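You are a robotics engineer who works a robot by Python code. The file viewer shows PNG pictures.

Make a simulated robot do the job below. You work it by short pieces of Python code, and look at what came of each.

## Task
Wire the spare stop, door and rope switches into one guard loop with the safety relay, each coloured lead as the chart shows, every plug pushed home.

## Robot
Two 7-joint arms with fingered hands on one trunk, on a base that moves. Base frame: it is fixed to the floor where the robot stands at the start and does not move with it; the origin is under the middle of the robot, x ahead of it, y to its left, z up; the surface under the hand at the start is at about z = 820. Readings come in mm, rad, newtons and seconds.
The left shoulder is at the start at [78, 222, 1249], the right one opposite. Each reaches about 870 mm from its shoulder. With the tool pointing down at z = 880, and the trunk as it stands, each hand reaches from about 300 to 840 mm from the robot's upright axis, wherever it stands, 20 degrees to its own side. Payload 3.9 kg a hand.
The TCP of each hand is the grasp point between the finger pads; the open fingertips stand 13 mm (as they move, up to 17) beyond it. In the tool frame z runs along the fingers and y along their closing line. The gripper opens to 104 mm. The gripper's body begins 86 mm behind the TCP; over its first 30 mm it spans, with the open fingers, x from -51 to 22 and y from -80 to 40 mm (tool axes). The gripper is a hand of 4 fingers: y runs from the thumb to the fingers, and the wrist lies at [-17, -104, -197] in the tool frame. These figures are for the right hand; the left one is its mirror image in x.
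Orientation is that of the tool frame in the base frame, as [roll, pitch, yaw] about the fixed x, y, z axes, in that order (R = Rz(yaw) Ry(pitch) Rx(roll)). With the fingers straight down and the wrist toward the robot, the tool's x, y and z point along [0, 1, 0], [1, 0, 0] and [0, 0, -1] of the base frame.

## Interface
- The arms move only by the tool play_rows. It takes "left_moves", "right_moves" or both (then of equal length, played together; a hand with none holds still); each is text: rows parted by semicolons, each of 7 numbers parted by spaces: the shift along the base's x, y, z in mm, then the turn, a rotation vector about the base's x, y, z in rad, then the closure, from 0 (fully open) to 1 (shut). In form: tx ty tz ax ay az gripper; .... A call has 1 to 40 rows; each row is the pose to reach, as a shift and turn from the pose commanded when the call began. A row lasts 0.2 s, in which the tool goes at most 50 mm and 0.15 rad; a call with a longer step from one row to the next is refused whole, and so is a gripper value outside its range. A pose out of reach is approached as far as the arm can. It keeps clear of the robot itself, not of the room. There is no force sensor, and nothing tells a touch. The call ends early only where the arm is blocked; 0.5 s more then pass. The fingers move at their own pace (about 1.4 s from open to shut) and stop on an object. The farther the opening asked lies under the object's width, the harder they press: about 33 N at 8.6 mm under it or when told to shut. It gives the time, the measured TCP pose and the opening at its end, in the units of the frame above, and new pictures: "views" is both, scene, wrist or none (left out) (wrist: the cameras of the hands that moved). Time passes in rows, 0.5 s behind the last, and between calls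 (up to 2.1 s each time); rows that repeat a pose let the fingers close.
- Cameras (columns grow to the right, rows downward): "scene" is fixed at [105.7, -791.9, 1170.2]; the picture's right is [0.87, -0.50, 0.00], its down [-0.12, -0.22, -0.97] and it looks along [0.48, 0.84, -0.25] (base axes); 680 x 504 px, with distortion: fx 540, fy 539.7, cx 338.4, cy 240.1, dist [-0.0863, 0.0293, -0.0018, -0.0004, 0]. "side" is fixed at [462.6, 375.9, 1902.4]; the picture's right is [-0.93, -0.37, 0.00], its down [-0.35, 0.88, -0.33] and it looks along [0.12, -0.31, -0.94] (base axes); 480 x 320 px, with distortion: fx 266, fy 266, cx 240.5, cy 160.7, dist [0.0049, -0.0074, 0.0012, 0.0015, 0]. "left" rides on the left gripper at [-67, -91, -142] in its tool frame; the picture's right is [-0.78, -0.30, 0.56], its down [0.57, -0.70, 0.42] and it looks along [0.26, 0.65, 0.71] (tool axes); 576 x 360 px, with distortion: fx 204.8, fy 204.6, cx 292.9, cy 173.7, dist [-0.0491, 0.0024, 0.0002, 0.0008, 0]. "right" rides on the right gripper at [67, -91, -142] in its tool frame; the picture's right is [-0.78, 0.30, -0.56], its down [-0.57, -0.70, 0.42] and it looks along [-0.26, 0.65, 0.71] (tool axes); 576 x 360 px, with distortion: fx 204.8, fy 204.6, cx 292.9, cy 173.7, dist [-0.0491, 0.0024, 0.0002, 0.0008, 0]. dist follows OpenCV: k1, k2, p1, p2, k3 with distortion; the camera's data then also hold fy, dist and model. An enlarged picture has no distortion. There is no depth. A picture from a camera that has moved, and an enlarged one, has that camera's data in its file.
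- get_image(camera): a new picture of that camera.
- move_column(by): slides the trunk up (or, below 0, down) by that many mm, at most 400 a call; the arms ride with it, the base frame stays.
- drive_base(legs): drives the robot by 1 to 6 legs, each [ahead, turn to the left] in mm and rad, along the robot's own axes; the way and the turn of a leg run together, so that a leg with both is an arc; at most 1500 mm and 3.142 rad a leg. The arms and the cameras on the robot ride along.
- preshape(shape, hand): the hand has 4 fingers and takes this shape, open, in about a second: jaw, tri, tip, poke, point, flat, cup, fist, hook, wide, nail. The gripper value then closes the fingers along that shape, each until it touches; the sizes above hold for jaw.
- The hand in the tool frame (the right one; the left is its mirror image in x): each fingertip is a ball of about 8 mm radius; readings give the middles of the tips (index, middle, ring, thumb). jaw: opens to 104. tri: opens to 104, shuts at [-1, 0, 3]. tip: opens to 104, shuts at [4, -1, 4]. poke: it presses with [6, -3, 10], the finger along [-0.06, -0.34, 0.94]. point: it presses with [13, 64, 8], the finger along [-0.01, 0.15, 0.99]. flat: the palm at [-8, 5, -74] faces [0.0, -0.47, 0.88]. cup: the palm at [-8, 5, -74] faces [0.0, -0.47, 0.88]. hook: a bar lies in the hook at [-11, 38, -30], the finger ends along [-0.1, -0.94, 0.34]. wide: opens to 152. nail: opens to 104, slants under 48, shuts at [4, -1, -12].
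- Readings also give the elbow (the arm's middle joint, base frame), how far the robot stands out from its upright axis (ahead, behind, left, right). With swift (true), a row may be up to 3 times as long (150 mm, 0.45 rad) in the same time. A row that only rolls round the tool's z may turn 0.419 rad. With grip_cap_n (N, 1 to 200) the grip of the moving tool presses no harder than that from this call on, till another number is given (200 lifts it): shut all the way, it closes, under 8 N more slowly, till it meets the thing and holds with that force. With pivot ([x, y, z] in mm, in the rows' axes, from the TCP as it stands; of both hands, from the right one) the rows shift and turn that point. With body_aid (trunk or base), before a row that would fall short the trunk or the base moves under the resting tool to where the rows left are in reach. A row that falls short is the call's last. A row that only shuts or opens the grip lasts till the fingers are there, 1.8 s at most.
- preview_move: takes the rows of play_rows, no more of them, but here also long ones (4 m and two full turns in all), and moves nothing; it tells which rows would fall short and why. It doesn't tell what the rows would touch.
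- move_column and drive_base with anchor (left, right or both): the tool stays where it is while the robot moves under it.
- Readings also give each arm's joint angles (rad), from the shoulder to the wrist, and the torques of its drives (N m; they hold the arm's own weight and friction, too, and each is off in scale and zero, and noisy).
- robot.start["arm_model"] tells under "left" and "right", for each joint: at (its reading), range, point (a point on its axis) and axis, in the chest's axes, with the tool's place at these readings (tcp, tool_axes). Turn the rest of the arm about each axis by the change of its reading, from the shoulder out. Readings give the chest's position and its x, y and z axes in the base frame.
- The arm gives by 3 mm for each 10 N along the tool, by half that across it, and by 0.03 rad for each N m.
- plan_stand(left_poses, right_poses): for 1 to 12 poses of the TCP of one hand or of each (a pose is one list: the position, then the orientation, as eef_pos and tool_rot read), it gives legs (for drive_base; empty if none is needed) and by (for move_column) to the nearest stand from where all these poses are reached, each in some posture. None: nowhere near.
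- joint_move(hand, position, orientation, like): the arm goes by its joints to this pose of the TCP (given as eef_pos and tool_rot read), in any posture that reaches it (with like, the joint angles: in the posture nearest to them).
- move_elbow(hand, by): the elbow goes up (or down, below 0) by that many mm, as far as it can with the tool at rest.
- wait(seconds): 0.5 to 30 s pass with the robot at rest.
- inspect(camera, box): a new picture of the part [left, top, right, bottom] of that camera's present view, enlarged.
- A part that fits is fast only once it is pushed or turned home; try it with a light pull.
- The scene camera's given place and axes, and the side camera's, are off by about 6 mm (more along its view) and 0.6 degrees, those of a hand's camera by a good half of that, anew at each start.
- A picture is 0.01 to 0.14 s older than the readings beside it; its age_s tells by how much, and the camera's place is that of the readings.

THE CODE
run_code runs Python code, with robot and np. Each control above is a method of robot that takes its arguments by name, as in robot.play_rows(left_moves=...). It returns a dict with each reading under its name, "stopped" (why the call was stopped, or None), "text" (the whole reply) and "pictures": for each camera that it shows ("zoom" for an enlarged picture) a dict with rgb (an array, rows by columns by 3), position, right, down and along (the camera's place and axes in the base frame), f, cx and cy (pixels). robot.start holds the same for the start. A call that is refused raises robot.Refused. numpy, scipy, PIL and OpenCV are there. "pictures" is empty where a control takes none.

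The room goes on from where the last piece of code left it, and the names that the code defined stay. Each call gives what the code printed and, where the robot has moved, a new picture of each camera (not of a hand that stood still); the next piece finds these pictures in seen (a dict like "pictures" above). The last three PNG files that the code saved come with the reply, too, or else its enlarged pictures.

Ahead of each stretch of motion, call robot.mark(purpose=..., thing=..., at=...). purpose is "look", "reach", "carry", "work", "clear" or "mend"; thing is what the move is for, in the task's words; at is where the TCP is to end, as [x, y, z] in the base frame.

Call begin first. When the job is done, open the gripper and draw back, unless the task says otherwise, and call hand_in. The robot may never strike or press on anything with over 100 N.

Request:
begin()

```text
The code runs in /workdir/runs/start0.
clock: 0.0
left_eef_pos: [540.6, 273.9, 1098.2]
left_tool_rot: [-3.141, 0.0, 1.57]
left_finger_gap: 103.6
left_shape: jaw
left_fingertips: [[-11.4, 59.7, 3.3], [11.1, 59.3, 3.8], [35.3, 60.3, -0.4], [-0.1, -60.2, 1.3]]
left_joint angles: [0.417, 1.339, -0.29, 2.278, 0.998, -1.37, 0.895]
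left_joint torques: [11.22, 8.61, 8.99, 0.73, -1.24, 0.56, 0.02]
left_elbow: [167.8, 496.9, 1195.9]
right_eef_pos: [510.1, -158.7, 1165.3]
right_tool_rot: [-3.141, -0.001, 1.572]
right_finger_gap: 103.6
right_shape: jaw
right_fingertips: [[12.1, 58.4, 2.8], [-10.9, 59.6, 2.7], [-35.8, 59.7, -0.1], [0.5, -59.1, 0.6]]
right_joint angles: [0.958, 1.215, -0.452, 2.047, -1.983, 1.625, -2.274]
right_joint torques: [13.95, 7.2, 5.52, -0.43, 0.26, -0.32, -0.1]
right_elbow: [253.9, -457.5, 1239.2]
trunk travel left (down, up): [-700.0, 240.0]
robot x, y, heading: [3.1, 2.5, 0.002]
stands out: [618.0, 235.0, 570.0, 534.0]
chest position: [-0.6, 0.2, 1246.9]
chest axes: [[1.0, 0.0, -0.0002], [0.0, 1.0, 0.0], [0.0002, 0.0, 1.0]]
at 0 s; pictures: scene, right, left, side
```

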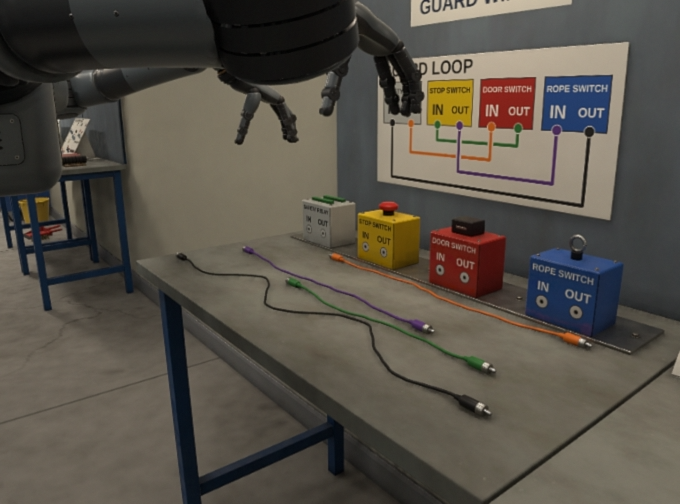

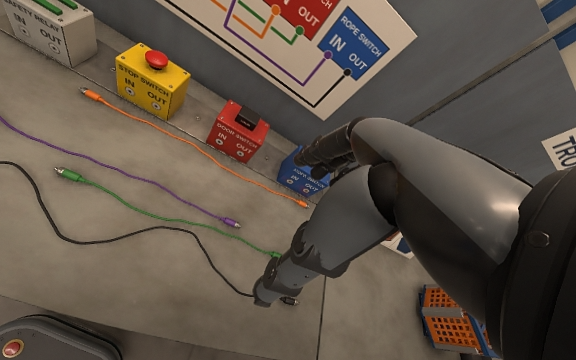

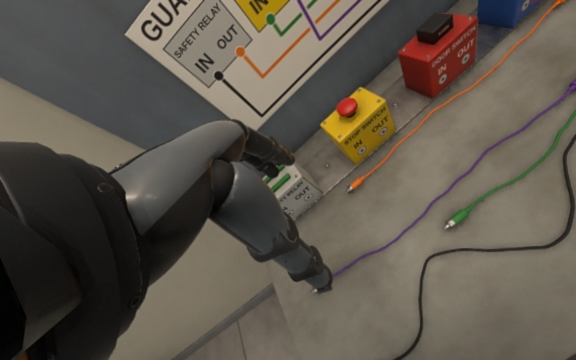

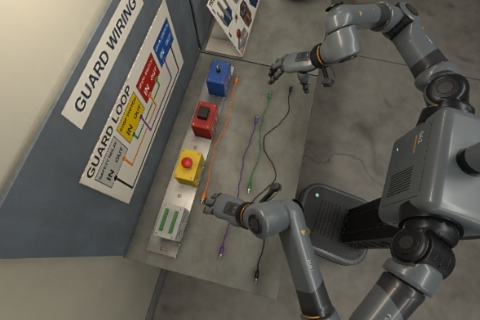

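```python
print(robot.start.keys())
for k,v in robot.start['pictures'].items():
    print(k,{a:(b if a!='rgb' else b.shape) for a,b in v.items()})
print(robot.start['arm_model'])
from PIL import Image
def sv(p,name):
    Image.fromarray(np.asarray(p['rgb']).astype(np.uint8)).save(name)
r=robot.inspect(camera='scene',box=[370,30,640,230]); print(r['text']); z_chart=r['pictures']['zoom']
print({a:(b if a!='rgb' else b.shape) for a,b in z_chart.items()})
r=robot.inspect(camera='scene',box=[280,180,480,330]); zs1=r['pictures']['zoom']
r=robot.inspect(camera='scene',box=[460,210,680,375]); zs2=r['pictures']['zoom']
```

```text
dict_keys(['stopped', 'text', 'clock', 'left_eef_pos', 'left_tool_rot', 'left_finger_gap', 'left_shape', 'left_fingertips', 'left_joint angles', 'left_joint torques', 'left_elbow', 'right_eef_pos', 'right_tool_rot', 'right_finger_gap', 'right_shape', 'right_fingertips', 'right_joint angles', 'right_joint torques', 'right_elbow', 'trunk travel left (down, up)', 'robot x, y, heading', 'stands out', 'chest position', 'chest axes', 'pictures', 'arm_model'])
scene {'position': array([ 105.7, -791.9, 1170.2]), 'right': array([ 0.8673, -0.4977,  0.    ]), 'down': array([-0.1249, -0.2177, -0.968 ]), 'along': array([ 0.4818,  0.8396, -0.251 ]), 'f': 540.0, 'cx': 338.4, 'cy': 240.1, 'fy': 539.7, 'dist': array([-0.0863,  0.0293, -0.0018, -0.0004,  0.    ]), 'model': 'radial', 'age_s': 0.081, 'rgb': (504, 680, 3)}
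right {'position': array([ 419.6,  -90.3, 1308.3]), 'right': array([ 0.2947, -0.7767,  0.5567]), 'down': array([-0.7011, -0.5716, -0.4263]), 'along': array([ 0.6494, -0.2647, -0.713 ]), 'f': 204.8, 'cx': 292.9, 'cy': 173.7, 'fy': 204.6, 'dist': array([-0.0491,  0.0024,  0.0002,  0.0008,  0.    ]), 'model': 'radial', 'age_s': 0.043, 'rgb': (360, 576, 3)}
left {'position': array([ 450.5,  204.8, 1242.3]), 'right': array([-0.2981, -0.7749, -0.5573]), 'down': array([-0.7015,  0.5738, -0.4227]), 'along': array([ 0.6473,  0.2649, -0.7147]), 'f': 204.8, 'cx': 292.9, 'cy': 173.7, 'fy': 204.6, 'dist': array([-0.0491,  0.0024,  0.0002,  0.0008,  0.    ]), 'model': 'radial', 'age_s': 0.046, 'rgb': (360, 576, 3)}
side {'position': array([ 462.6,  375.9, 1902.4]), 'right': array([-0.9275, -0.3738,  0.    ]), 'down': array([-0.3528,  0.8755, -0.3302]), 'along': array([ 0.1234, -0.3062, -0.9439]), 'f': 266.0, 'cx': 240.5, 'cy': 160.7, 'fy': 266.0, 'dist': array([ 0.0049, -0.0074,  0.0012,  0.0015,  0.    ]), 'model': 'radial', 'age_s': 0.11, 'rgb': (320, 480, 3)}
{'left': {'at': [0.41748, 1.33919, -0.28903, 2.27678, 0.9992, -1.36956, 0.89553], 'range': [[-1.15192, 2.96706], [-0.40143, 2.56563], [-2.56563, 2.56563], [0.03491, 2.51327], [-2.86234, 2.86234], [-2.00713, 2.00713], [-3.00197, 3.00197]], 'point': [[69.8, 153.5, 0.1], [78.1, 222.5, 1.8], [95.9, 305.8, -14.5], [166.6, 494.7, -49.2], [256.6, 429.4, -28.5], [436.2, 290.5, 48.9], [469.2, 290.5, 4.9]], 'axis': [[0.0001, -0.9553, -0.2955], [0.9141, -0.1198, 0.3875], [-0.2056, -0.9604, 0.188], [0.0746, -0.2069, -0.9755], [-0.6091, 0.7651, -0.2088], [-0.6237, -0.6248, -0.4697], [-0.6017, 0.0002, 0.7987]], 'slides': [False, False, False, False, False, False, False], 'tcp': [540.6, 273.7, -147.7], 'tool_axes': [[0.0005, 1.0, 0.0001], [1.0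, -0.0005, -0.0001], [-0.0001, 0.0001, -1.0]]}, 'right': {'at': [0.95801, 1.21545, -0.45152, 2.0471, -1.98217, 1.62525, -2.27416], 'range': [[-1.15192, 2.96706], [-0.40143, 2.56563], [-2.56563, 2.56563], [0.03491, 2.51327], [-2.86234, 2.86234], [-2.00713, 2.00713], [-3.00197, 3.00197]], 'point': [[69.8, -153.6, 0.1], [86.6, -220.5, 8.4], [129.8, -295.2, -0.3], [254.6, -457.2, -7.7], [331.4, -391.3, 42.7], [405.8, -175.0, 114.7], [438.9, -174.9, 70.8]], 'axis': [[-0.0001, -0.9553, 0.2955], [-0.575, -0.2417, -0.7816], [0.4985, -0.861, -0.1005], [-0.3327, -0.2971, 0.895], [0.4828, 0.7616, 0.4323], [-0.6094, 0.6467, -0.4587], [0.6017, 0.0005, -0.7987]], 'slides': [False, False, False, False, False, False, False], 'tcp': [510.2, -158.1, -81.9], 'tool_axes': [[-0.0003, 1.0, 0.0003], [1.0, 0.0003, -0.0001], [-0.0001, 0.0003, -1.0]]}}
2.42 times; it has an f, cx and cy of its own
{'position': array([ 105.7, -791.9, 1170.2]), 'right': array([ 0.8673, -0.4977,  0.    ]), 'down': array([-0.1249, -0.2177, -0.968 ]), 'along': array([ 0.4818,  0.8396, -0.251 ]), 'f': 1306.9, 'cx': -76.5, 'cy': 528.3, 'age_s': 0.081, 'rgb': (507, 680, 3)}
at 0 s; pictures: 002_zoom.png, 003_zoom.png, 004_zoom.png
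```

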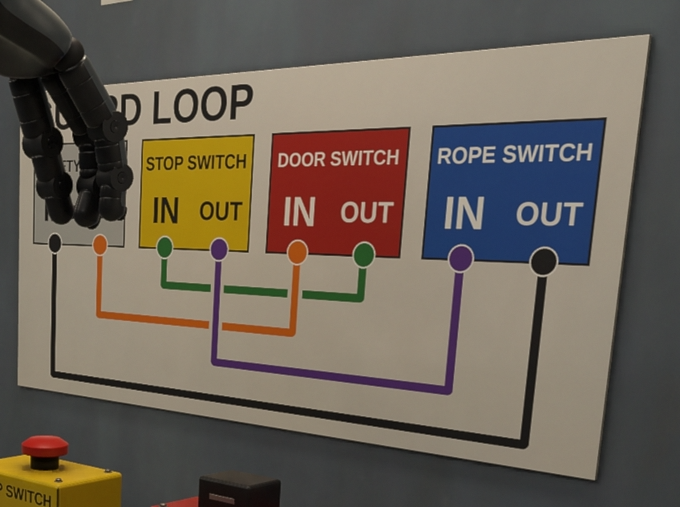

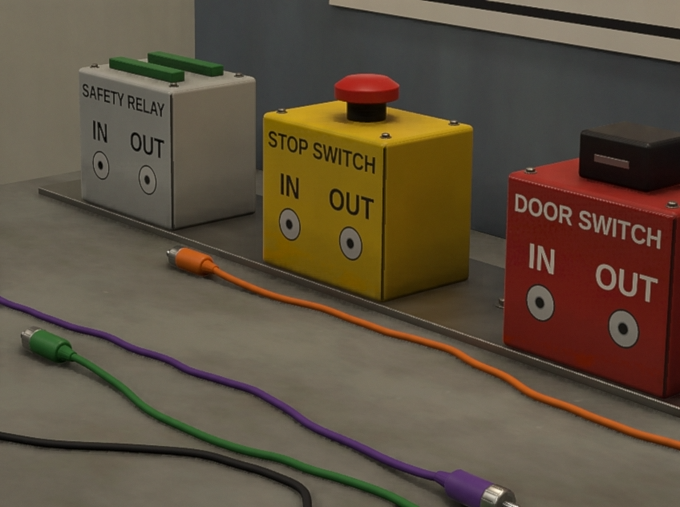

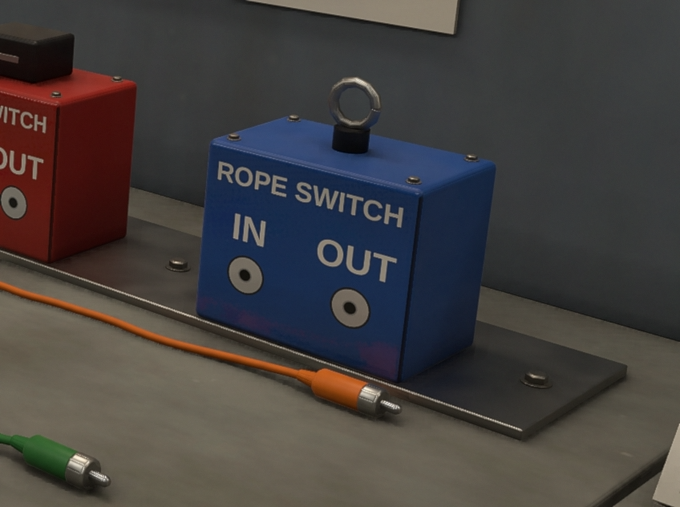

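```python
r=robot.inspect(camera='side',box=[130,30,330,180]); zd1=r['pictures']['zoom']
r=robot.inspect(camera='side',box=[120,150,320,300]); zd2=r['pictures']['zoom']
r=robot.inspect(camera='scene',box=[390,290,520,430]); zs3=r['pictures']['zoom']
```

```text
at 0 s; pictures: 005_zoom.png, 006_zoom.png, 007_zoom.png
```

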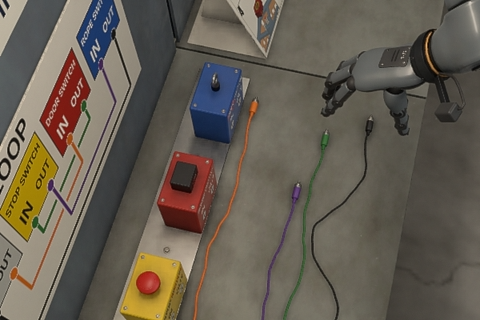

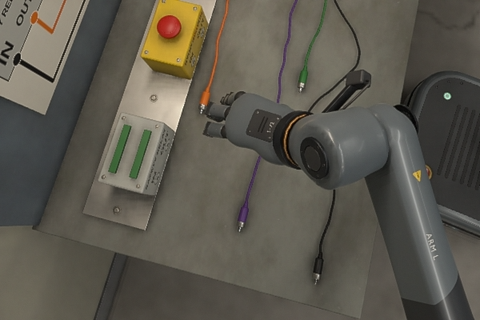

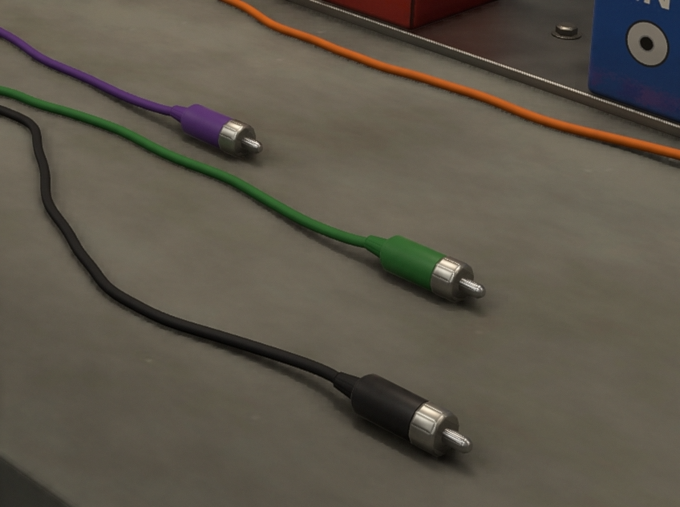

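```python
import cv2
from scipy.spatial.transform import Rotation as Rot
from scipy.optimize import least_squares
np.set_printoptions(precision=2,suppress=True,linewidth=160)
def Kd(p):
    K=np.array([[p['f'],0,p['cx']],[0,p.get('fy',p['f']),p['cy']],[0,0,1.]])
    d=np.array(p.get('dist',np.zeros(5)),float)
    return K,d
def Rc(p):
    M=np.array([p['right'],p['down'],p['along']],float).T
    U,_,Vt=np.linalg.svd(M); return U@Vt
def ray(p,uv):
    K,d=Kd(p)
    n=cv2.undistortPointsIter(np.array([[uv]],float),K,d,None,None,(3,100,1e-10))[0,0]
    v=Rc(p)@np.array([n[0],n[1],1.]); return np.array(p['position'],float),v/np.linalg.norm(v)
def proj(p,X):
    K,d=Kd(p); X=np.atleast_2d(X).astype(float)
    Xc=(X-p['position'])@Rc(p)
    return cv2.projectPoints(Xc,np.zeros(3),np.zeros(3),K,d)[0][:,0,:]
def onz(p,uv,z):
    o,v=ray(p,uv); return o+v*(z-o[2])/v[2]
def onplane(p,uv,P,n):
    o,v=ray(p,uv); return o+v*((np.array(P)-o)@n)/(v@n)
def tri(obs):
    A=np.zeros((3,3));b=np.zeros(3);rs=[]
    for p,uv in obs:
        o,v=ray(p,uv);M=np.eye(3)-np.outer(v,v);A+=M;b+=M@o;rs.append((o,v))
    X=np.linalg.solve(A,b)
    return X,[round(float(np.linalg.norm(np.cross(X-o,v))),1) for o,v in rs]
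def Z(cam,box):
    return robot.inspect(camera=cam,box=[int(b) for b in box])['pictures']['zoom']
zr1=Z('right',[0,0,200,125])
zr2=Z('right',[190,90,350,220])
zl1=Z('left',[300,10,500,200])
for z in (zr1,zr2,zl1): print(z['rgb'].shape,z['f'],z['cx'],z['cy'])
```

```text
(358, 576, 3) 463.3 789.2 469.0
(358, 576, 3) 552.9 352.1 231.3
(358, 576, 3) 354.2 85.9 310.4
at 0 s; pictures: 008_zoom.png, 009_zoom.png, 010_zoom.png
```

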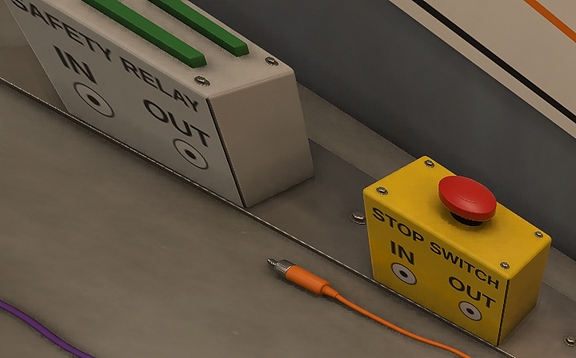

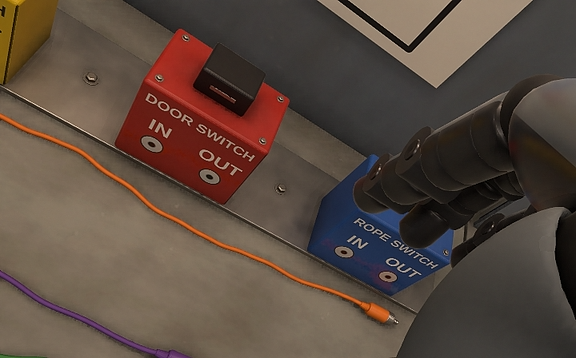

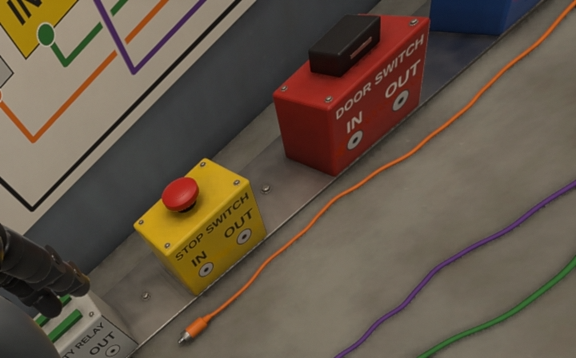

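```python
obs={
'RI':[(zs1,(101,165)),(zr1,(94,99))],
'RO':[(zs1,(148,180)),(zr1,(190,153))],
'SI':[(zs1,(289,224)),(zr1,(403,274)),(zl1,(206,269))],
'SO':[(zs1,(350,243)),(zr1,(470,311)),(zl1,(244,236))],
'DI':[(zs1,(539,302)),(zr2,(151,145)),(zl1,(355,140))],
'DO':[(zs1,(623,328)),(zr2,(209,176)),(zl1,(400,101))],
'PI':[(zs2,(245,275)),(zr2,(343,252))],
'PO':[(zs2,(350,307)),(zr2,(388,276))]}
S0={}
for k,o in obs.items():
    X,e=tri(o);S0[k]=X;print(k,X,e)
```

```text
RI [715.   427.08 847.1 ] [2.6, 2.6]
RO [723.17 364.98 847.3 ] [2.4, 2.4]
SI [731.12 180.67 860.46] [4.4, 7.5, 4.9]
SO [739.61 121.39 860.42] [4.0, 6.7, 4.5]
DI [761.21 -37.4  859.98] [2.4, 4.0, 3.0]
DO [770.32 -96.59 859.76] [2.0, 3.9, 2.9]
PI [ 793.63 -255.4   859.2 ] [1.8, 1.8]
PO [ 801.32 -315.62  860.91] [2.6, 2.6]
at 0 s; pictures: none, as the robot has not moved
```

```python
P0=robot.start['pictures']
def zoomat(cam,X,P=None,half=None,k=6.0):
    p=(P or P0)[cam]; H,W=p['rgb'].shape[:2]
    u,v=proj(p,X)[0]; w=W/k/2;h=H/k/2
    u=min(max(u,w),W-w);v=min(max(v,h),H-h)
    return Z(cam,[round(u-w),round(v-h),round(u+w),round(v+h)])
def mosaic(items,name,cols=4,size=200,scale=1):
    tiles=[]
    for p,uv,lab in items:
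        im=np.asarray(p['rgb']).astype(np.uint8)
        M=np.array([[scale,0,size/2-uv[0]*scale],[0,scale,size/2-uv[1]*scale]],float)
        t=cv2.warpAffine(im,M,(size,size),flags=cv2.INTER_CUBIC)
        c=size//2
        for a,b in [((c-6,c),(c-2,c)),((c+2,c),(c+6,c)),((c,c-6),(c,c-2)),((c,c+2),(c,c+6))]: cv2.line(t,a,b,(0,255,0),1)
        cv2.putText(t,lab,(3,14),0,0.45,(255,255,0),1)
        tiles.append(t)
    while len(tiles)%cols: tiles.append(np.zeros_like(tiles[0]))
    Image.fromarray(np.vstack([np.hstack(tiles[i:i+cols]) for i in range(0,len(tiles),cols)])).save(name)
ZZ={}
for cam in ['scene','right','left']:
    for b in 'RSDP':
        if cam=='left' and b in 'P':continue
        ZZ[cam,b]=zoomat(cam,(S0[b+'I']+S0[b+'O'])/2)
items=[]
for (cam,b),z in ZZ.items():
    for s in 'IO': items.append((z,proj(z,S0[b+s])[0],cam+b+s))
mosaic(items,'m.png',cols=6,size=160)
```

```text
at 0 s; pictures: m.png
```

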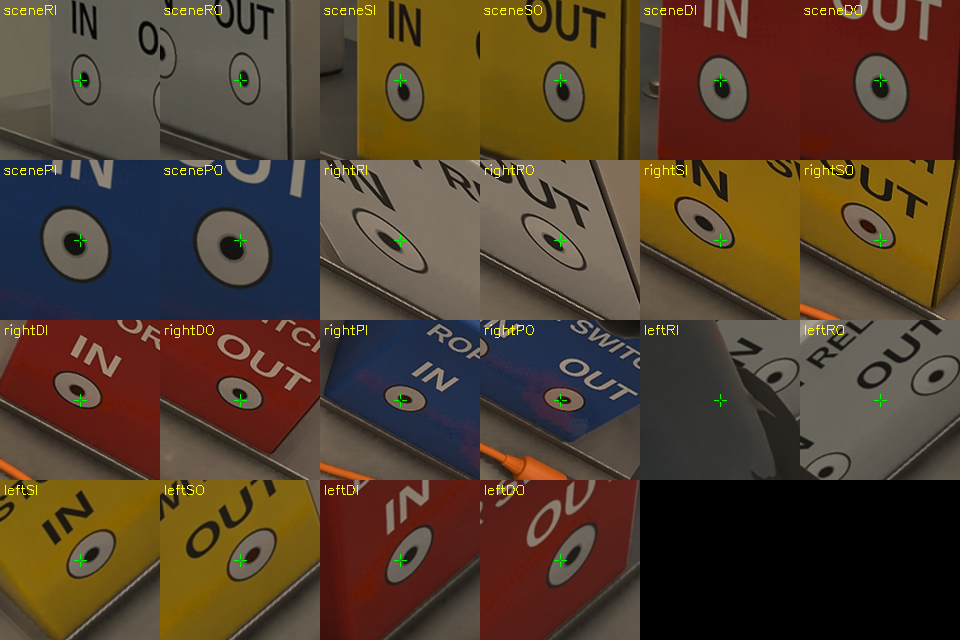

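```python
def ringfit(p,uv,rmax=60,dbg=False):
    # uv near hole centre; find outer dark ring minimum along rays
    im=np.asarray(p['rgb']).astype(np.float32); g=cv2.GaussianBlur(im.min(2),(0,0),0.8)
    c=np.array(uv,float)
    from scipy.ndimage import map_coordinates
    for it in range(3):
        pts=[];pin=[]
        for a in np.linspace(0,2*np.pi,72,endpoint=False):
            rr=np.arange(0,rmax,0.25); d=np.array([np.cos(a),np.sin(a)])
            pr=map_coordinates(g,[c[1]+rr*d[1],c[0]+rr*d[0]],order=1,mode='nearest')
            lo=pr[:4].mean()
            # first rise
            i=0
            up=np.where(pr>lo+max(25,0.6*lo))[0]
            if len(up)==0: continue
            i=up[0]; hi=np.max(pr[i:i+20]); th=(hi+lo)/2
            i1=np.where(pr>th)[0][0]
            dn=np.where(pr[i1+4:]<th)[0]
            if len(dn)==0: continue
            j=dn[0]+i1+4
            pts.append(c+d*rr[j]);pin.append(c+d*rr[i1])
        pts=np.array(pts,np.float32)
        for k in range(3):
            e=cv2.fitEllipse(pts); a=np.radians(e[2]);Rm=np.array([[np.cos(a),np.sin(a)],[-np.sin(a),np.cos(a)]])
            q=(pts-e[0])@Rm.T/(np.array(e[1])/2); res=np.abs(np.linalg.norm(q,axis=1)-1)
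            pts=pts[res<=max(0.03,np.percentile(res,80))]
        c=np.array(e[0]); 
    ei=cv2.fitEllipse(np.array(pin,np.float32))
    return c,e,ei
off={('scene','RI'):(5,0),('scene','RO'):(4,0),('scene','SI'):(4,11),('scene','SO'):(3,10),('scene','DI'):(2,8),('scene','DO'):(1,7),('scene','PI'):(-6,3),('scene','PO'):(-8,7),
('right','RI'):(-9,0),('right','RO'):(-6,0),('right','SI'):(-16,-17),('right','SO'):(-11,-14),('right','DI'):(-2,-11),('right','DO'):(0,-8),('right','PI'):(5,-1),('right','PO'):(4,0),
('left','RO'):(55,-23),('left','SI'):(12,-6),('left','SO'):(12,-6),('left','DI'):(9,-6),('left','DO'):(11,-5)}
OB=[];items=[]
for (cam,k),o in off.items():
    z=ZZ[cam,k[0]]; uv=proj(z,S0[k])[0]+o
    c,e,ei=ringfit(z,uv); OB.append((cam,k,z,c)); items.append((z,c,cam+k))
    d=np.linalg.norm(S0[k]-z['position'])
    print(cam,k,c,np.array(e[1]),np.array(ei[1]),'dia',max(e[1])*d/z['f'])
mosaic(items,'m.png',cols=6,size=160,scale=2)
```

```text
scene RI [305.17 240.7 ] [27.96 47.45] [ 8.69 15.32] dia 20.664605532404046
scene RO [388.13 266.47] [28.73 48.7 ] [ 9.51 16.37] dia 20.45189675577476
scene SI [290.75 250.13] [33.85 53.99] [11.79 18.19] dia 19.941048643380142
scene SO [400.13 284.32] [36.44 56.36] [12.7  18.95] dia 20.067582289229453
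scene DI [267.96 238.07] [45.41 62.59] [15.53 21.03] dia 20.4785105289098
scene DO [415.19 284.09] [49.14 65.74] [16.79 21.94] dia 20.77388304637018
scene PI [229.28 223.2 ] [60.68 74.73] [20.25 24.88] dia 22.441135179998597
scene PO [434.22 287.25] [65.79 80.24] [21.97 26.94] dia 23.36203594574395
right RI [167.21 137.95] [24.61 86.87] [ 8.67 29.85] dia 75.73083314419614
right RO [347.69 239.2 ] [24.14 74.03] [ 8.48 25.75] dia 61.29424397550922
right SI [207.33 127.16] [28.46 66.25] [10.   22.66] dia 36.90511200673129
right SO [364.06 215.05] [28.2  58.73] [ 9.61 19.97] dia 31.677461982011074
right DI [227.77 137.59] [28.66 50.03] [ 9.84 17.2 ] dia 23.594273362485776
right DO [353.37 208.09] [27.09 46.13] [ 9.45 15.94] dia 21.881995107799593
right PI [244.8  150.86] [24.39 41.54] [ 8.02 14.04] dia 20.70296546021634
right PO [341.88 205.29] [23.   40.06] [ 7.45 13.53] dia 20.70264461181821
left RO [396.45 106.76] [30.42 50.54] [10.02 17.13] dia 21.09278409349169
left SI [228.97 230.69] [30.99 55.5 ] [10.51 19.  ] dia 22.08150431945968
left SO [356.94 119.52] [31.43 58.82] [10.64 20.07] dia 23.979001423442387
left DI [221.26 238.12] [27.57 65.19] [ 9.33 22.13] dia 33.79038756302119
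left DO [357.39 119.9 ] [27.13 70.89] [ 9.22 24.06] dia 38.995688253526446
at 0 s; pictures: m.png
```

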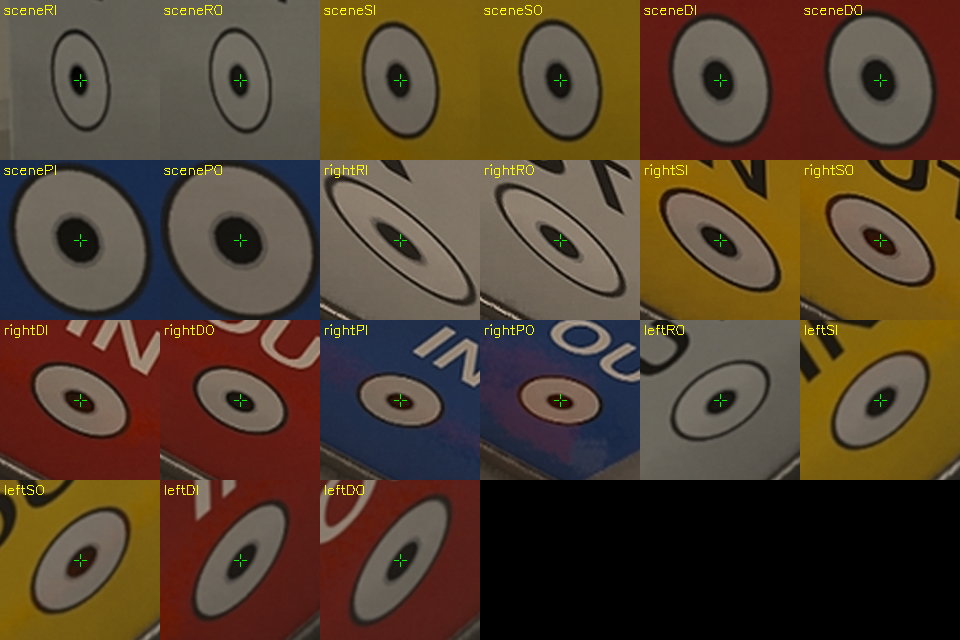

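```python
pl={'kL':(181,256),'pL':(247,250),'gL':(291,282),'oL':(336,257),'pR':(424,327),'gR':(480,364),'kR':(475,405),'oR':(575,339)}
PL0={k:onz(P0['scene'],uv,828) for k,uv in pl.items()}
ZP={}
for k,X in PL0.items():
    print(k,X)
    for cam in P0:
        u,v=proj(P0[cam],X)[0];H,W=P0[cam]['rgb'].shape[:2]
        if 0<u<W and 0<v<H and (X-P0[cam]['position'])@P0[cam]['along']>0: ZP[cam,k]=zoomat(cam,X)
for cam in ['scene','side']:
    mosaic([(z,proj(z,PL0[k])[0],c+k) for (c,k),z in ZP.items() if c==cam],cam+'.png',cols=4,size=280)
mosaic([(z,proj(z,PL0[k])[0],c+k) for (c,k),z in ZP.items() if c in('left','right')],'w.png',cols=4,size=280)
```

```text
kL [378.92 405.37 828.  ]
pL [528.72 379.15 828.  ]
gL [520.87 116.8  828.  ]
oL [682.33 223.81 828.  ]
pR [ 609.07 -183.42  828.  ]
gR [ 596.63 -319.59  828.  ]
kR [ 518.85 -392.1   828.  ]
oR [ 775.4  -335.77  828.  ]
at 0 s; pictures: scene.png, side.png, w.png
```

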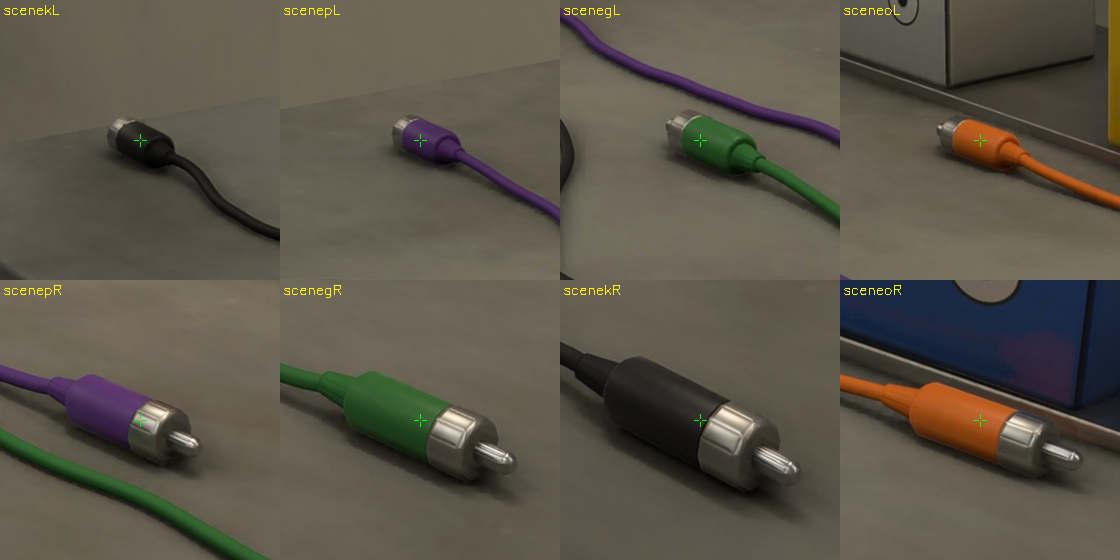

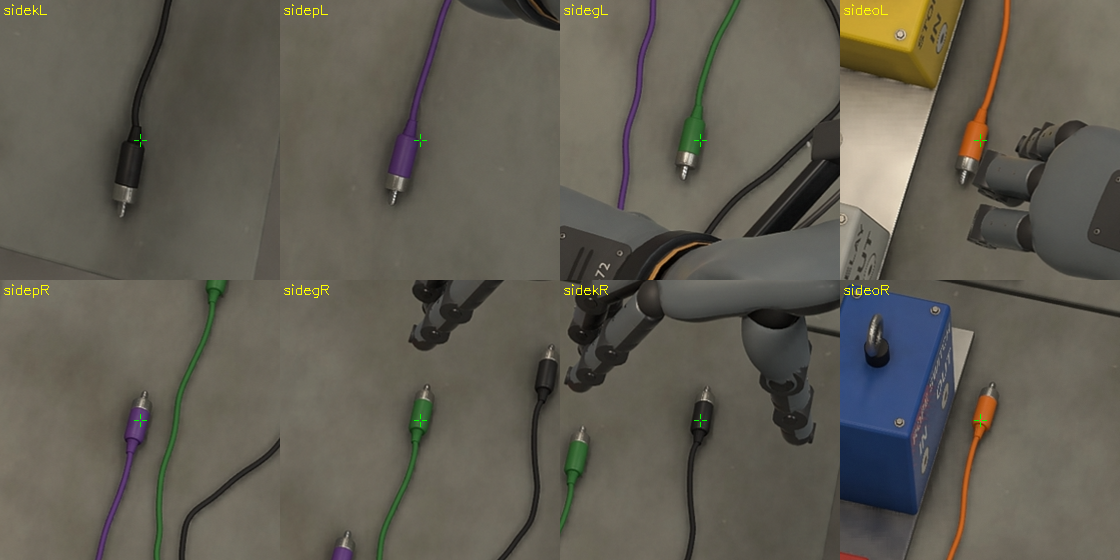

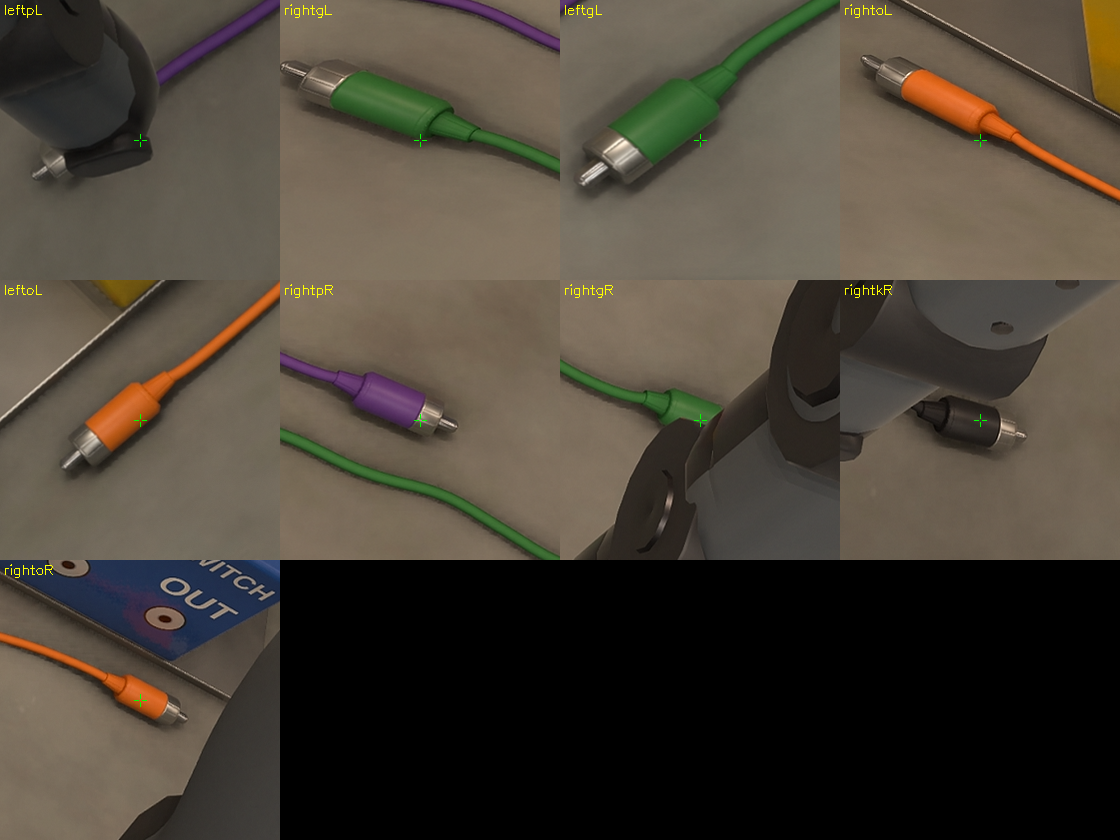

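```python
PF={('scene','kL'):{'E':(172,158)},('scene','pL'):{'E':(183,153)},('scene','gL'):{'E':(202,163)},('scene','oL'):{'E':(183,156),'T':(97,127)},
('scene','pR'):{'E':(52,107),'T':(201,167)},('scene','gR'):{'E':(44,103),'T':(236,185)},('scene','kR'):{'E':(22,83),'T':(240,194)},('scene','oR'):{'E':(44,111),'T':(242,183)},
('side','kL'):{'E':(136,124),'T':(121,217)},('side','pL'):{'E':(134,120),'T':(112,205)},('side','gL'):{'E':(137,103),'T':(123,180)},('side','oL'):{'E':(143,108),'T':(121,184)},
('side','pR'):{'E':(131,173),'T':(145,110)},('side','gR'):{'E':(136,165),'T':(148,104)},('side','kR'):{'E':(137,166),'T':(148,106)},('side','oR'):{'E':(138,159),'T':(153,102)},
('left','pL'):{'T':(33,178)},('right','gL'):{'T':(1,66),'E':(194,135)},('left','gL'):{'T':(21,184),'E':(173,70)},('right','oL'):{'T':(22,59),'E':(178,136)},('left','oL'):{'T':(63,189),'E':(171,96)},
('right','pR'):{'T':(177,147),'E':(57,97)},('right','gR'):{'E':(85,117)},('right','kR'):{'T':(186,157)},('right','oR'):{'T':(187,158),'E':(106,117)}}
OB2=[]
for (cam,k),d in PF.items():
    z=ZP[cam,k];c=proj(z,PL0[k])[0]
    for f,uv in d.items(): OB2.append((cam,k+f,z,c+np.array(uv)-140.))
zc_r=Z('right',[240,0,400,110]); zc_l=Z('left',[190,0,350,125]); zc_s=Z('side',[80,40,200,200])
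```

```text
at 0 s; pictures: 047_zoom.png, 048_zoom.png, 049_zoom.png
```

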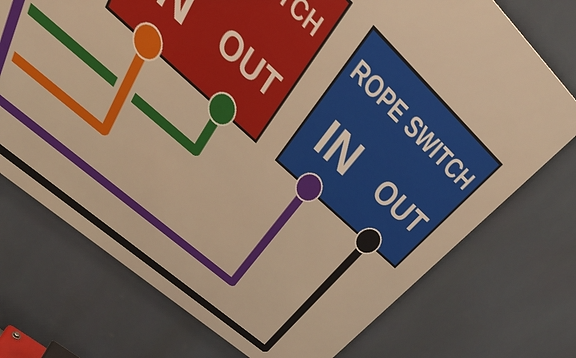

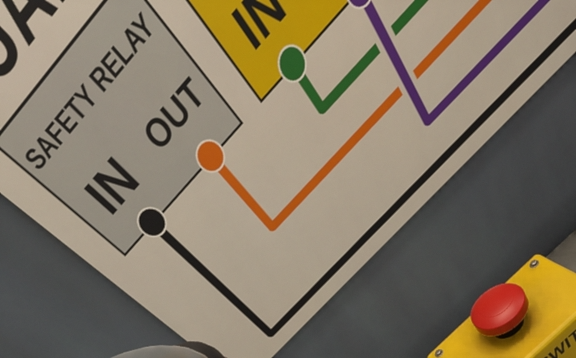

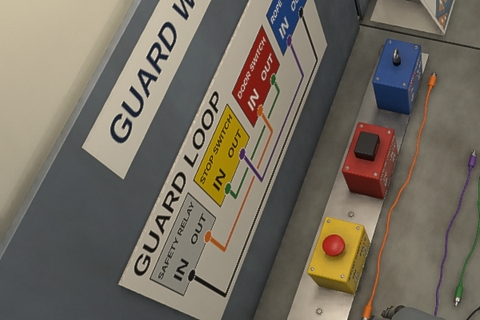

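```python
zb1=Z('side',[170,55,280,145]); zb2=Z('side',[130,140,260,250])
```

```text
at 0 s; pictures: 050_zoom.png, 051_zoom.png
```

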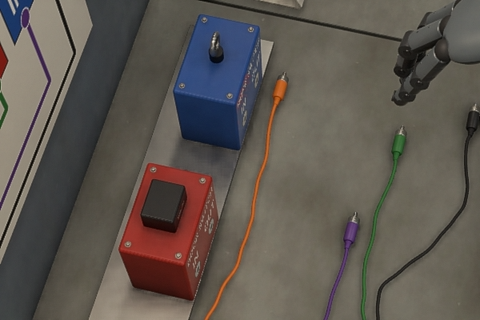

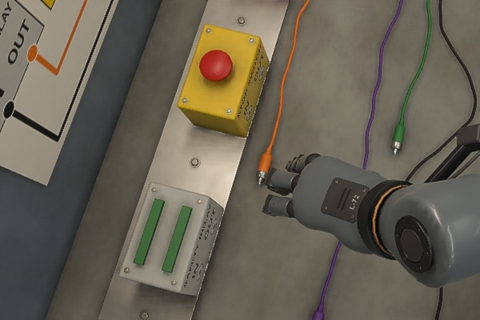

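```python
OB3=[]
def add(cam,z,d,L=None):
    for k,uv in d.items(): (OB3 if L is None else L).append((cam,k,z,np.array(uv,float)))
add('scene',z_chart,dict(cRI=(55,243),cRO=(100,244),cSI=(165,247),cSO=(219,249),cDI=(297,252),cDO=(364,254),cPI=(461,258),cPO=(543,261),kb1=(54,374),kb2=(525,443),pb1=(214,361),pb2=(449,390)))
add('right',zc_r,dict(cDI=(148,42),cDO=(222,109),cPI=(309,187),cPO=(368,240),pb2=(233,282),kb2=(265,348)))
add('left',zc_l,dict(cRI=(152,222),cRO=(210,155),cSI=(292,63),kb1=(272,333),pb1=(428,121)))
add('side',zc_s,dict(cRI=(192,275),cRO=(208,237),cSI=(228,189),cSO=(243,154),cDI=(261,111),cDO=(274,80),cPI=(290,41),cPO=(301,14),kb1=(224,295)))
add('side',zb1,dict(Pbl=(182,84),Pfl=(231,96),Pbr=(204,20),Pfr=(250,30),Dbl=(128,244),Dfl=(178,256),Dbr=(153,171),Dfr=(202,181)))
add('side',zb2,dict(Sbl=(185,100),Sfl=(229,111),Sbr=(209,31),Sfr=(251,41),Rbl=(127,270),Rfl=(174,282),Rbr=(154,190),Rfr=(199,200)))
add('scene',zs2,dict(Pfl=(233,136),Pbl=(293,117),Pfr=(413,179),Pbr=(471,156),Dfr=(56,94),Dbr=(117,78)))
add('scene',zs1,dict(Sfl=(281,111),Sfr=(385,135),Sbr=(454,123),Rfl=(94,66),Rfr=(173,85),Rbr=(238,74),Dfl=(529,169)))
add('right',zr1,dict(Rfr=(201,80),Rbr=(270,61),Sfl=(382,191),Sbl=(429,163),Sfr=(505,265),Sbr=(539,234)))
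add('right',zr2,dict(Dfl=(160,79),Dbl=(185,37),Dfr=(262,141),Dbr=(280,99)))
add('left',zl1,dict(Dbl=(283,88),Dfl=(328,99),Dfr=(413,22),Sbl=(142,222),Sfl=(167,245),Sbr=(205,164),Sfr=(236,182)))
CAMS=['scene','side','left','right']
CORR={c:np.zeros(6) for c in CAMS}
def cor(p,cam,c=None):
    c=CORR[cam] if c is None else c
    R=Rc(p); R2=R@Rot.from_rotvec(c[3:]).as_matrix(); q=dict(p)
    q['position']=np.array(p['position'])+R@c[:3]; q['right'],q['down'],q['along']=R2.T
    return q
def BA(obs,verbose=True):
    # obs: (cam,name,pic,uv,sigma_px)
    names=sorted({o[1] for o in obs if sum(1 for q in obs if q[1]==o[1])>=2})
    obs=[o for o in obs if o[1] in names]
    X0=np.array([tri([(cor(o[2],o[0]),o[3]) for o in obs if o[1]==n])[0] for n in names])
    ci=np.array([CAMS.index(o[0]) for o in obs]); pi=np.array([names.index(o[1]) for o in obs])
    Rs=np.array([Rc(o[2]) for o in obs]); Ps=np.array([o[2]['position'] for o in obs])
    ds=np.array([Rc(o[2]).T@ray(o[2],o[3])[1] for o in obs]); ns=ds[:,:2]/ds[:,2:]
    fs=np.array([o[2]['f']/o[4] for o in obs])
    sig=np.array([[4,4,7,.007,.007,.007]]*2+[[2.2,2.2,3.5,.004,.004,.004]]*2)
    sock=[names.index(b+s) for b in 'RSDP' for s in 'IO']
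    tips=[i for i,n in enumerate(names) if len(n)==3 and n[1] in 'LR' and n[2] in 'T']
    def f(x,raw=False):
        C=x[:24].reshape(4,6); X=x[24:].reshape(-1,3)
        Xc=np.einsum('nij,ni->nj',Rs,X[pi]-Ps)-C[ci,:3]
        Xc=Rot.from_rotvec(C[ci,3:]).inv().apply(Xc)
        r=(Xc[:,:2]/Xc[:,2:]-ns)*fs[:,None]
        if raw: return r
        S=X[sock]; d=S[-1]-S[0]; nn=np.array([-d[1],d[0],0])/np.hypot(d[0],d[1])
        ex=[(S[:,2]-S[:,2].mean())/0.1,((S-S.mean(0))@nn)/0.1]
        if tips: ex.append((X[tips,2]-X[tips,2].mean())/0.7)
        return np.concatenate([r.ravel(),(C/sig).ravel()]+ex)
    s=least_squares(f,np.concatenate([np.array([CORR[c] for c in CAMS]).ravel(),X0.ravel()]),loss='soft_l1',f_scale=2.5,x_scale='jac')
    C=s.x[:24].reshape(4,6);X=s.x[24:].reshape(-1,3)
    cov=np.linalg.inv(s.jac.T@s.jac); sd=np.sqrt(np.diag(cov))
    r=f(s.x,True)
    if verbose:
        print('rms',np.sqrt((r**2).mean()))
        for o,e in zip(obs,r):
            if np.abs(e).max()>2.5: print('out',o[0],o[1],e)
        for i,c in enumerate(CAMS): print(c,C[i,:3],np.degrees(C[i,3:]),'sd',sd[6*i:6*i+3],np.degrees(sd[6*i+3:6*i+6]))
    return {c:C[i] for i,c in enumerate(CAMS)},dict(zip(names,X)),dict(zip(names,sd[24:].reshape(-1,3)))
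ALL=[o+(0.5,) for o in OB]+[o+(2.0,) for o in OB2]+[o+(1.0,) for o in OB3]
CORR,PT,SD=BA(ALL)
for k in PT: print(k,PT[k],SD[k])
```

```text
rms 0.4100896244537087
scene [ 0.89 -4.26 -2.09] [ 0.12 -0.08  0.31] sd [2.64 3.03 4.61] [0.1  0.13 0.12]
side [ 0.19 -0.97  4.06] [-0.21 -0.17  0.19] sd [3.01 2.55 4.18] [0.12 0.16 0.15]
left [-2.06  1.84 -3.38] [ 0.24 -0.18 -0.  ] sd [1.88 1.82 2.51] [0.17 0.14 0.1 ]
right [ 0.46  1.17 10.81] [-0.17 -0.11 -0.02] sd [1.68 1.72 2.43] [0.15 0.11 0.11]
DI [760.09 -39.17 863.55] [2.88 1.8  3.29]
DO [768.15 -98.32 863.54] [2.91 1.89 3.29]
Dbl [825.62  -9.45 935.84] [3.31 1.94 3.32]
Dbr [ 839.34 -108.33  935.77] [3.25 2.08 3.13]
Dfl [766.31 -17.92 935.84] [2.92 1.85 3.07]
Dfr [ 780.37 -116.36  935.21] [2.96 1.98 3.07]
PI [ 789.69 -256.26  863.53] [3.   2.32 3.29]
PO [ 797.75 -315.42  863.54] [3.05 2.54 3.29]
Pbl [ 854.67 -227.41  936.81] [3.4  2.47 3.13]
Pbr [ 869.16 -325.21  936.48] [3.51 2.76 3.13]
Pfl [ 794.79 -235.79  936.24] [3.15 2.43 3.08]
Pfr [ 810.54 -332.97  935.59] [3.28 2.74 3.09]
RI [700.87 395.27 863.52] [2.91 2.68 3.29]
RO [708.94 336.18 863.54] [2.88 2.45 3.29]
Rbr [779.44 325.28 935.97] [3.19 2.59 3.16]
Rfl [707.05 415.5  935.43] [3.03 2.94 3.14]
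Rfr [720.86 317.21 935.59] [2.96 2.52 3.12]
SI [730.47 178.04 863.53] [2.85 1.95 3.29]
SO [738.53 118.92 863.53] [2.85 1.83 3.29]
Sbl [795.5  206.5  936.11] [3.24 2.18 3.3 ]
Sbr [809.18 107.64 935.65] [3.16 1.98 3.13]
Sfl [736.8  198.69 935.31] [2.91 2.08 3.09]
Sfr [750.74 100.54 935.7 ] [2.91 1.89 3.07]
cDI [ 935.24   22.33 1124.92] [3.72 2.07 2.67]
cDO [ 944.31  -41.03 1124.97] [3.74 2.1  2.67]
cPI [ 956.09 -124.09 1124.95] [3.77 2.22 2.67]
cPO [ 964.96 -186.71 1124.94] [3.79 2.37 2.67]
cRI [ 896.07  316.27 1124.42] [3.68 2.55 2.69]
cRO [ 904.57  252.92 1125.04] [3.66 2.34 2.68]
cSI [ 916.42  169.93 1124.54] [3.64 2.15 2.67]
cSO [ 924.12  105.44 1124.65] [3.69 2.39 2.75]
gLE [532.54  98.65 830.9 ] [2.35 1.7  3.37]
gLT [523.82 151.58 830.93] [2.37 1.79 3.42]
gRE [ 593.43 -290.16  830.24] [2.5  2.37 3.39]
gRT [ 601.88 -343.16  830.93] [2.66 2.64 3.42]
kLE [388.41 400.69 829.61] [2.52 2.9  3.43]
kRE [ 515.32 -360.    830.19] [2.56 2.74 3.49]
kRT [ 523.55 -413.45  830.83] [2.42 2.81 3.37]
kb1 [898.37 316.09 990.78] [3.78 2.64 3.12]
kb2 [ 966.57 -187.21  992.32] [3.96 2.42 3.07]
oLE [690.68 206.75 831.7 ] [2.82 2.06 3.48]
oLT [682.72 259.7  831.02] [2.84 2.22 3.43]
oRE [ 769.18 -310.17  831.82] [3.09 2.57 3.48]
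oRT [ 777.91 -362.97  830.82] [3.16 2.77 3.43]
pLE [541.87 371.58 830.91] [2.68 2.88 3.47]
pLT [532.94 425.1  830.99] [2.62 2.87 3.45]
pRE [ 606.49 -147.74  830.54] [2.5  1.96 3.41]
pRT [ 614.68 -200.18  830.92] [2.52 2.1  3.39]
pb1 [ 925.18  106.09 1024.51] [3.72 2.11 2.96]
pb2 [ 956.97 -124.1  1024.99] [3.92 2.27 2.97]
at 0 s; pictures: none, as the robot has not moved
```

```python
ez=np.array([0,0,1.])
def unit(v): v=np.array(v,float); return v/np.linalg.norm(v)
def panel():
    global N,TT
    d=PT['RI']-PT['PO']; TT=unit([d[0],d[1],0]); N=np.array([TT[1],-TT[0],0])
panel(); print(N,TT)
def toolR(hand,u,th):
    u=unit([u[0],u[1],0]); z=u*np.sin(th)-ez*np.cos(th); x=u*np.cos(th)+ez*np.sin(th)
    if hand=='right': x=-x
    return np.array([x,np.cross(z,x),z]).T
def rpy(R): return Rot.from_matrix(R).as_euler('xyz')
def Rm(r): return Rot.from_euler('xyz',r).as_matrix()
PT['kLT']=onz(cor(ZP['side','kL'],'side'),[o for o in OB2 if o[1]=='kLT'][0][3],830.9)
th=np.radians(40)
def pose(p,R): return [float(a) for a in p]+[float(a) for a in rpy(R)]
Lp=[];Rp=[]
for k in ['RI','RO','SI','SO']: Lp.append(pose(PT[k]-N*22,toolR('left',N,th)))
for k in ['DI','DO','PI','PO']: Rp.append(pose(PT[k]-N*22,toolR('right',N,th)))
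for c in 'opgk':
    for s,h,L in (('L','left',Lp),('R','right',Rp)):
        u=unit(PT[c+s+'T']-PT[c+s+'E']); L.append(pose(PT[c+s+'E']+u*20,toolR(h,u,th)))
print(robot.plan_stand(left_poses=Lp,right_poses=Rp)['text'])
# plug profile
z=cor(ZP['scene','kR'],'scene'); E,T=PT['kRE'],PT['kRT'];u=unit(T-E)
im=cv2.resize(np.asarray(z['rgb']).astype(np.uint8),None,fx=3,fy=3,interpolation=cv2.INTER_CUBIC)
im=np.clip(im*1.8,0,255).astype(np.uint8)
def circ(c,u,r,n=48):
    a=unit(np.cross(u,[0.01,0.02,1]));b=np.cross(u,a); t=np.linspace(0,2*np.pi,n)
    return c+r*(np.outer(np.cos(t),a)+np.outer(np.sin(t),b))
for s,r in [(0,3),(11,8),(33,8),(42,8),(42,2.3),(52,2.3)]:
    q=proj(z,circ(E+u*s,u,r))*3+1; cv2.polylines(im,[q.astype(np.int32)],False,(0,255,0),1)
c=(proj(z,(E+T)/2)[0]*3).astype(int)
Image.fromarray(im[c[1]-300:c[1]+300,c[0]-450:c[0]+450]).save('m.png')
```

```text
[0.99 0.14 0.  ] [-0.14  0.99  0.  ]
legs: [[0.0, -0.464], [167.7, 0.0], [0.0, 0.464]]
by: 0.0
at 0 s; pictures: scene, side, m.png
```

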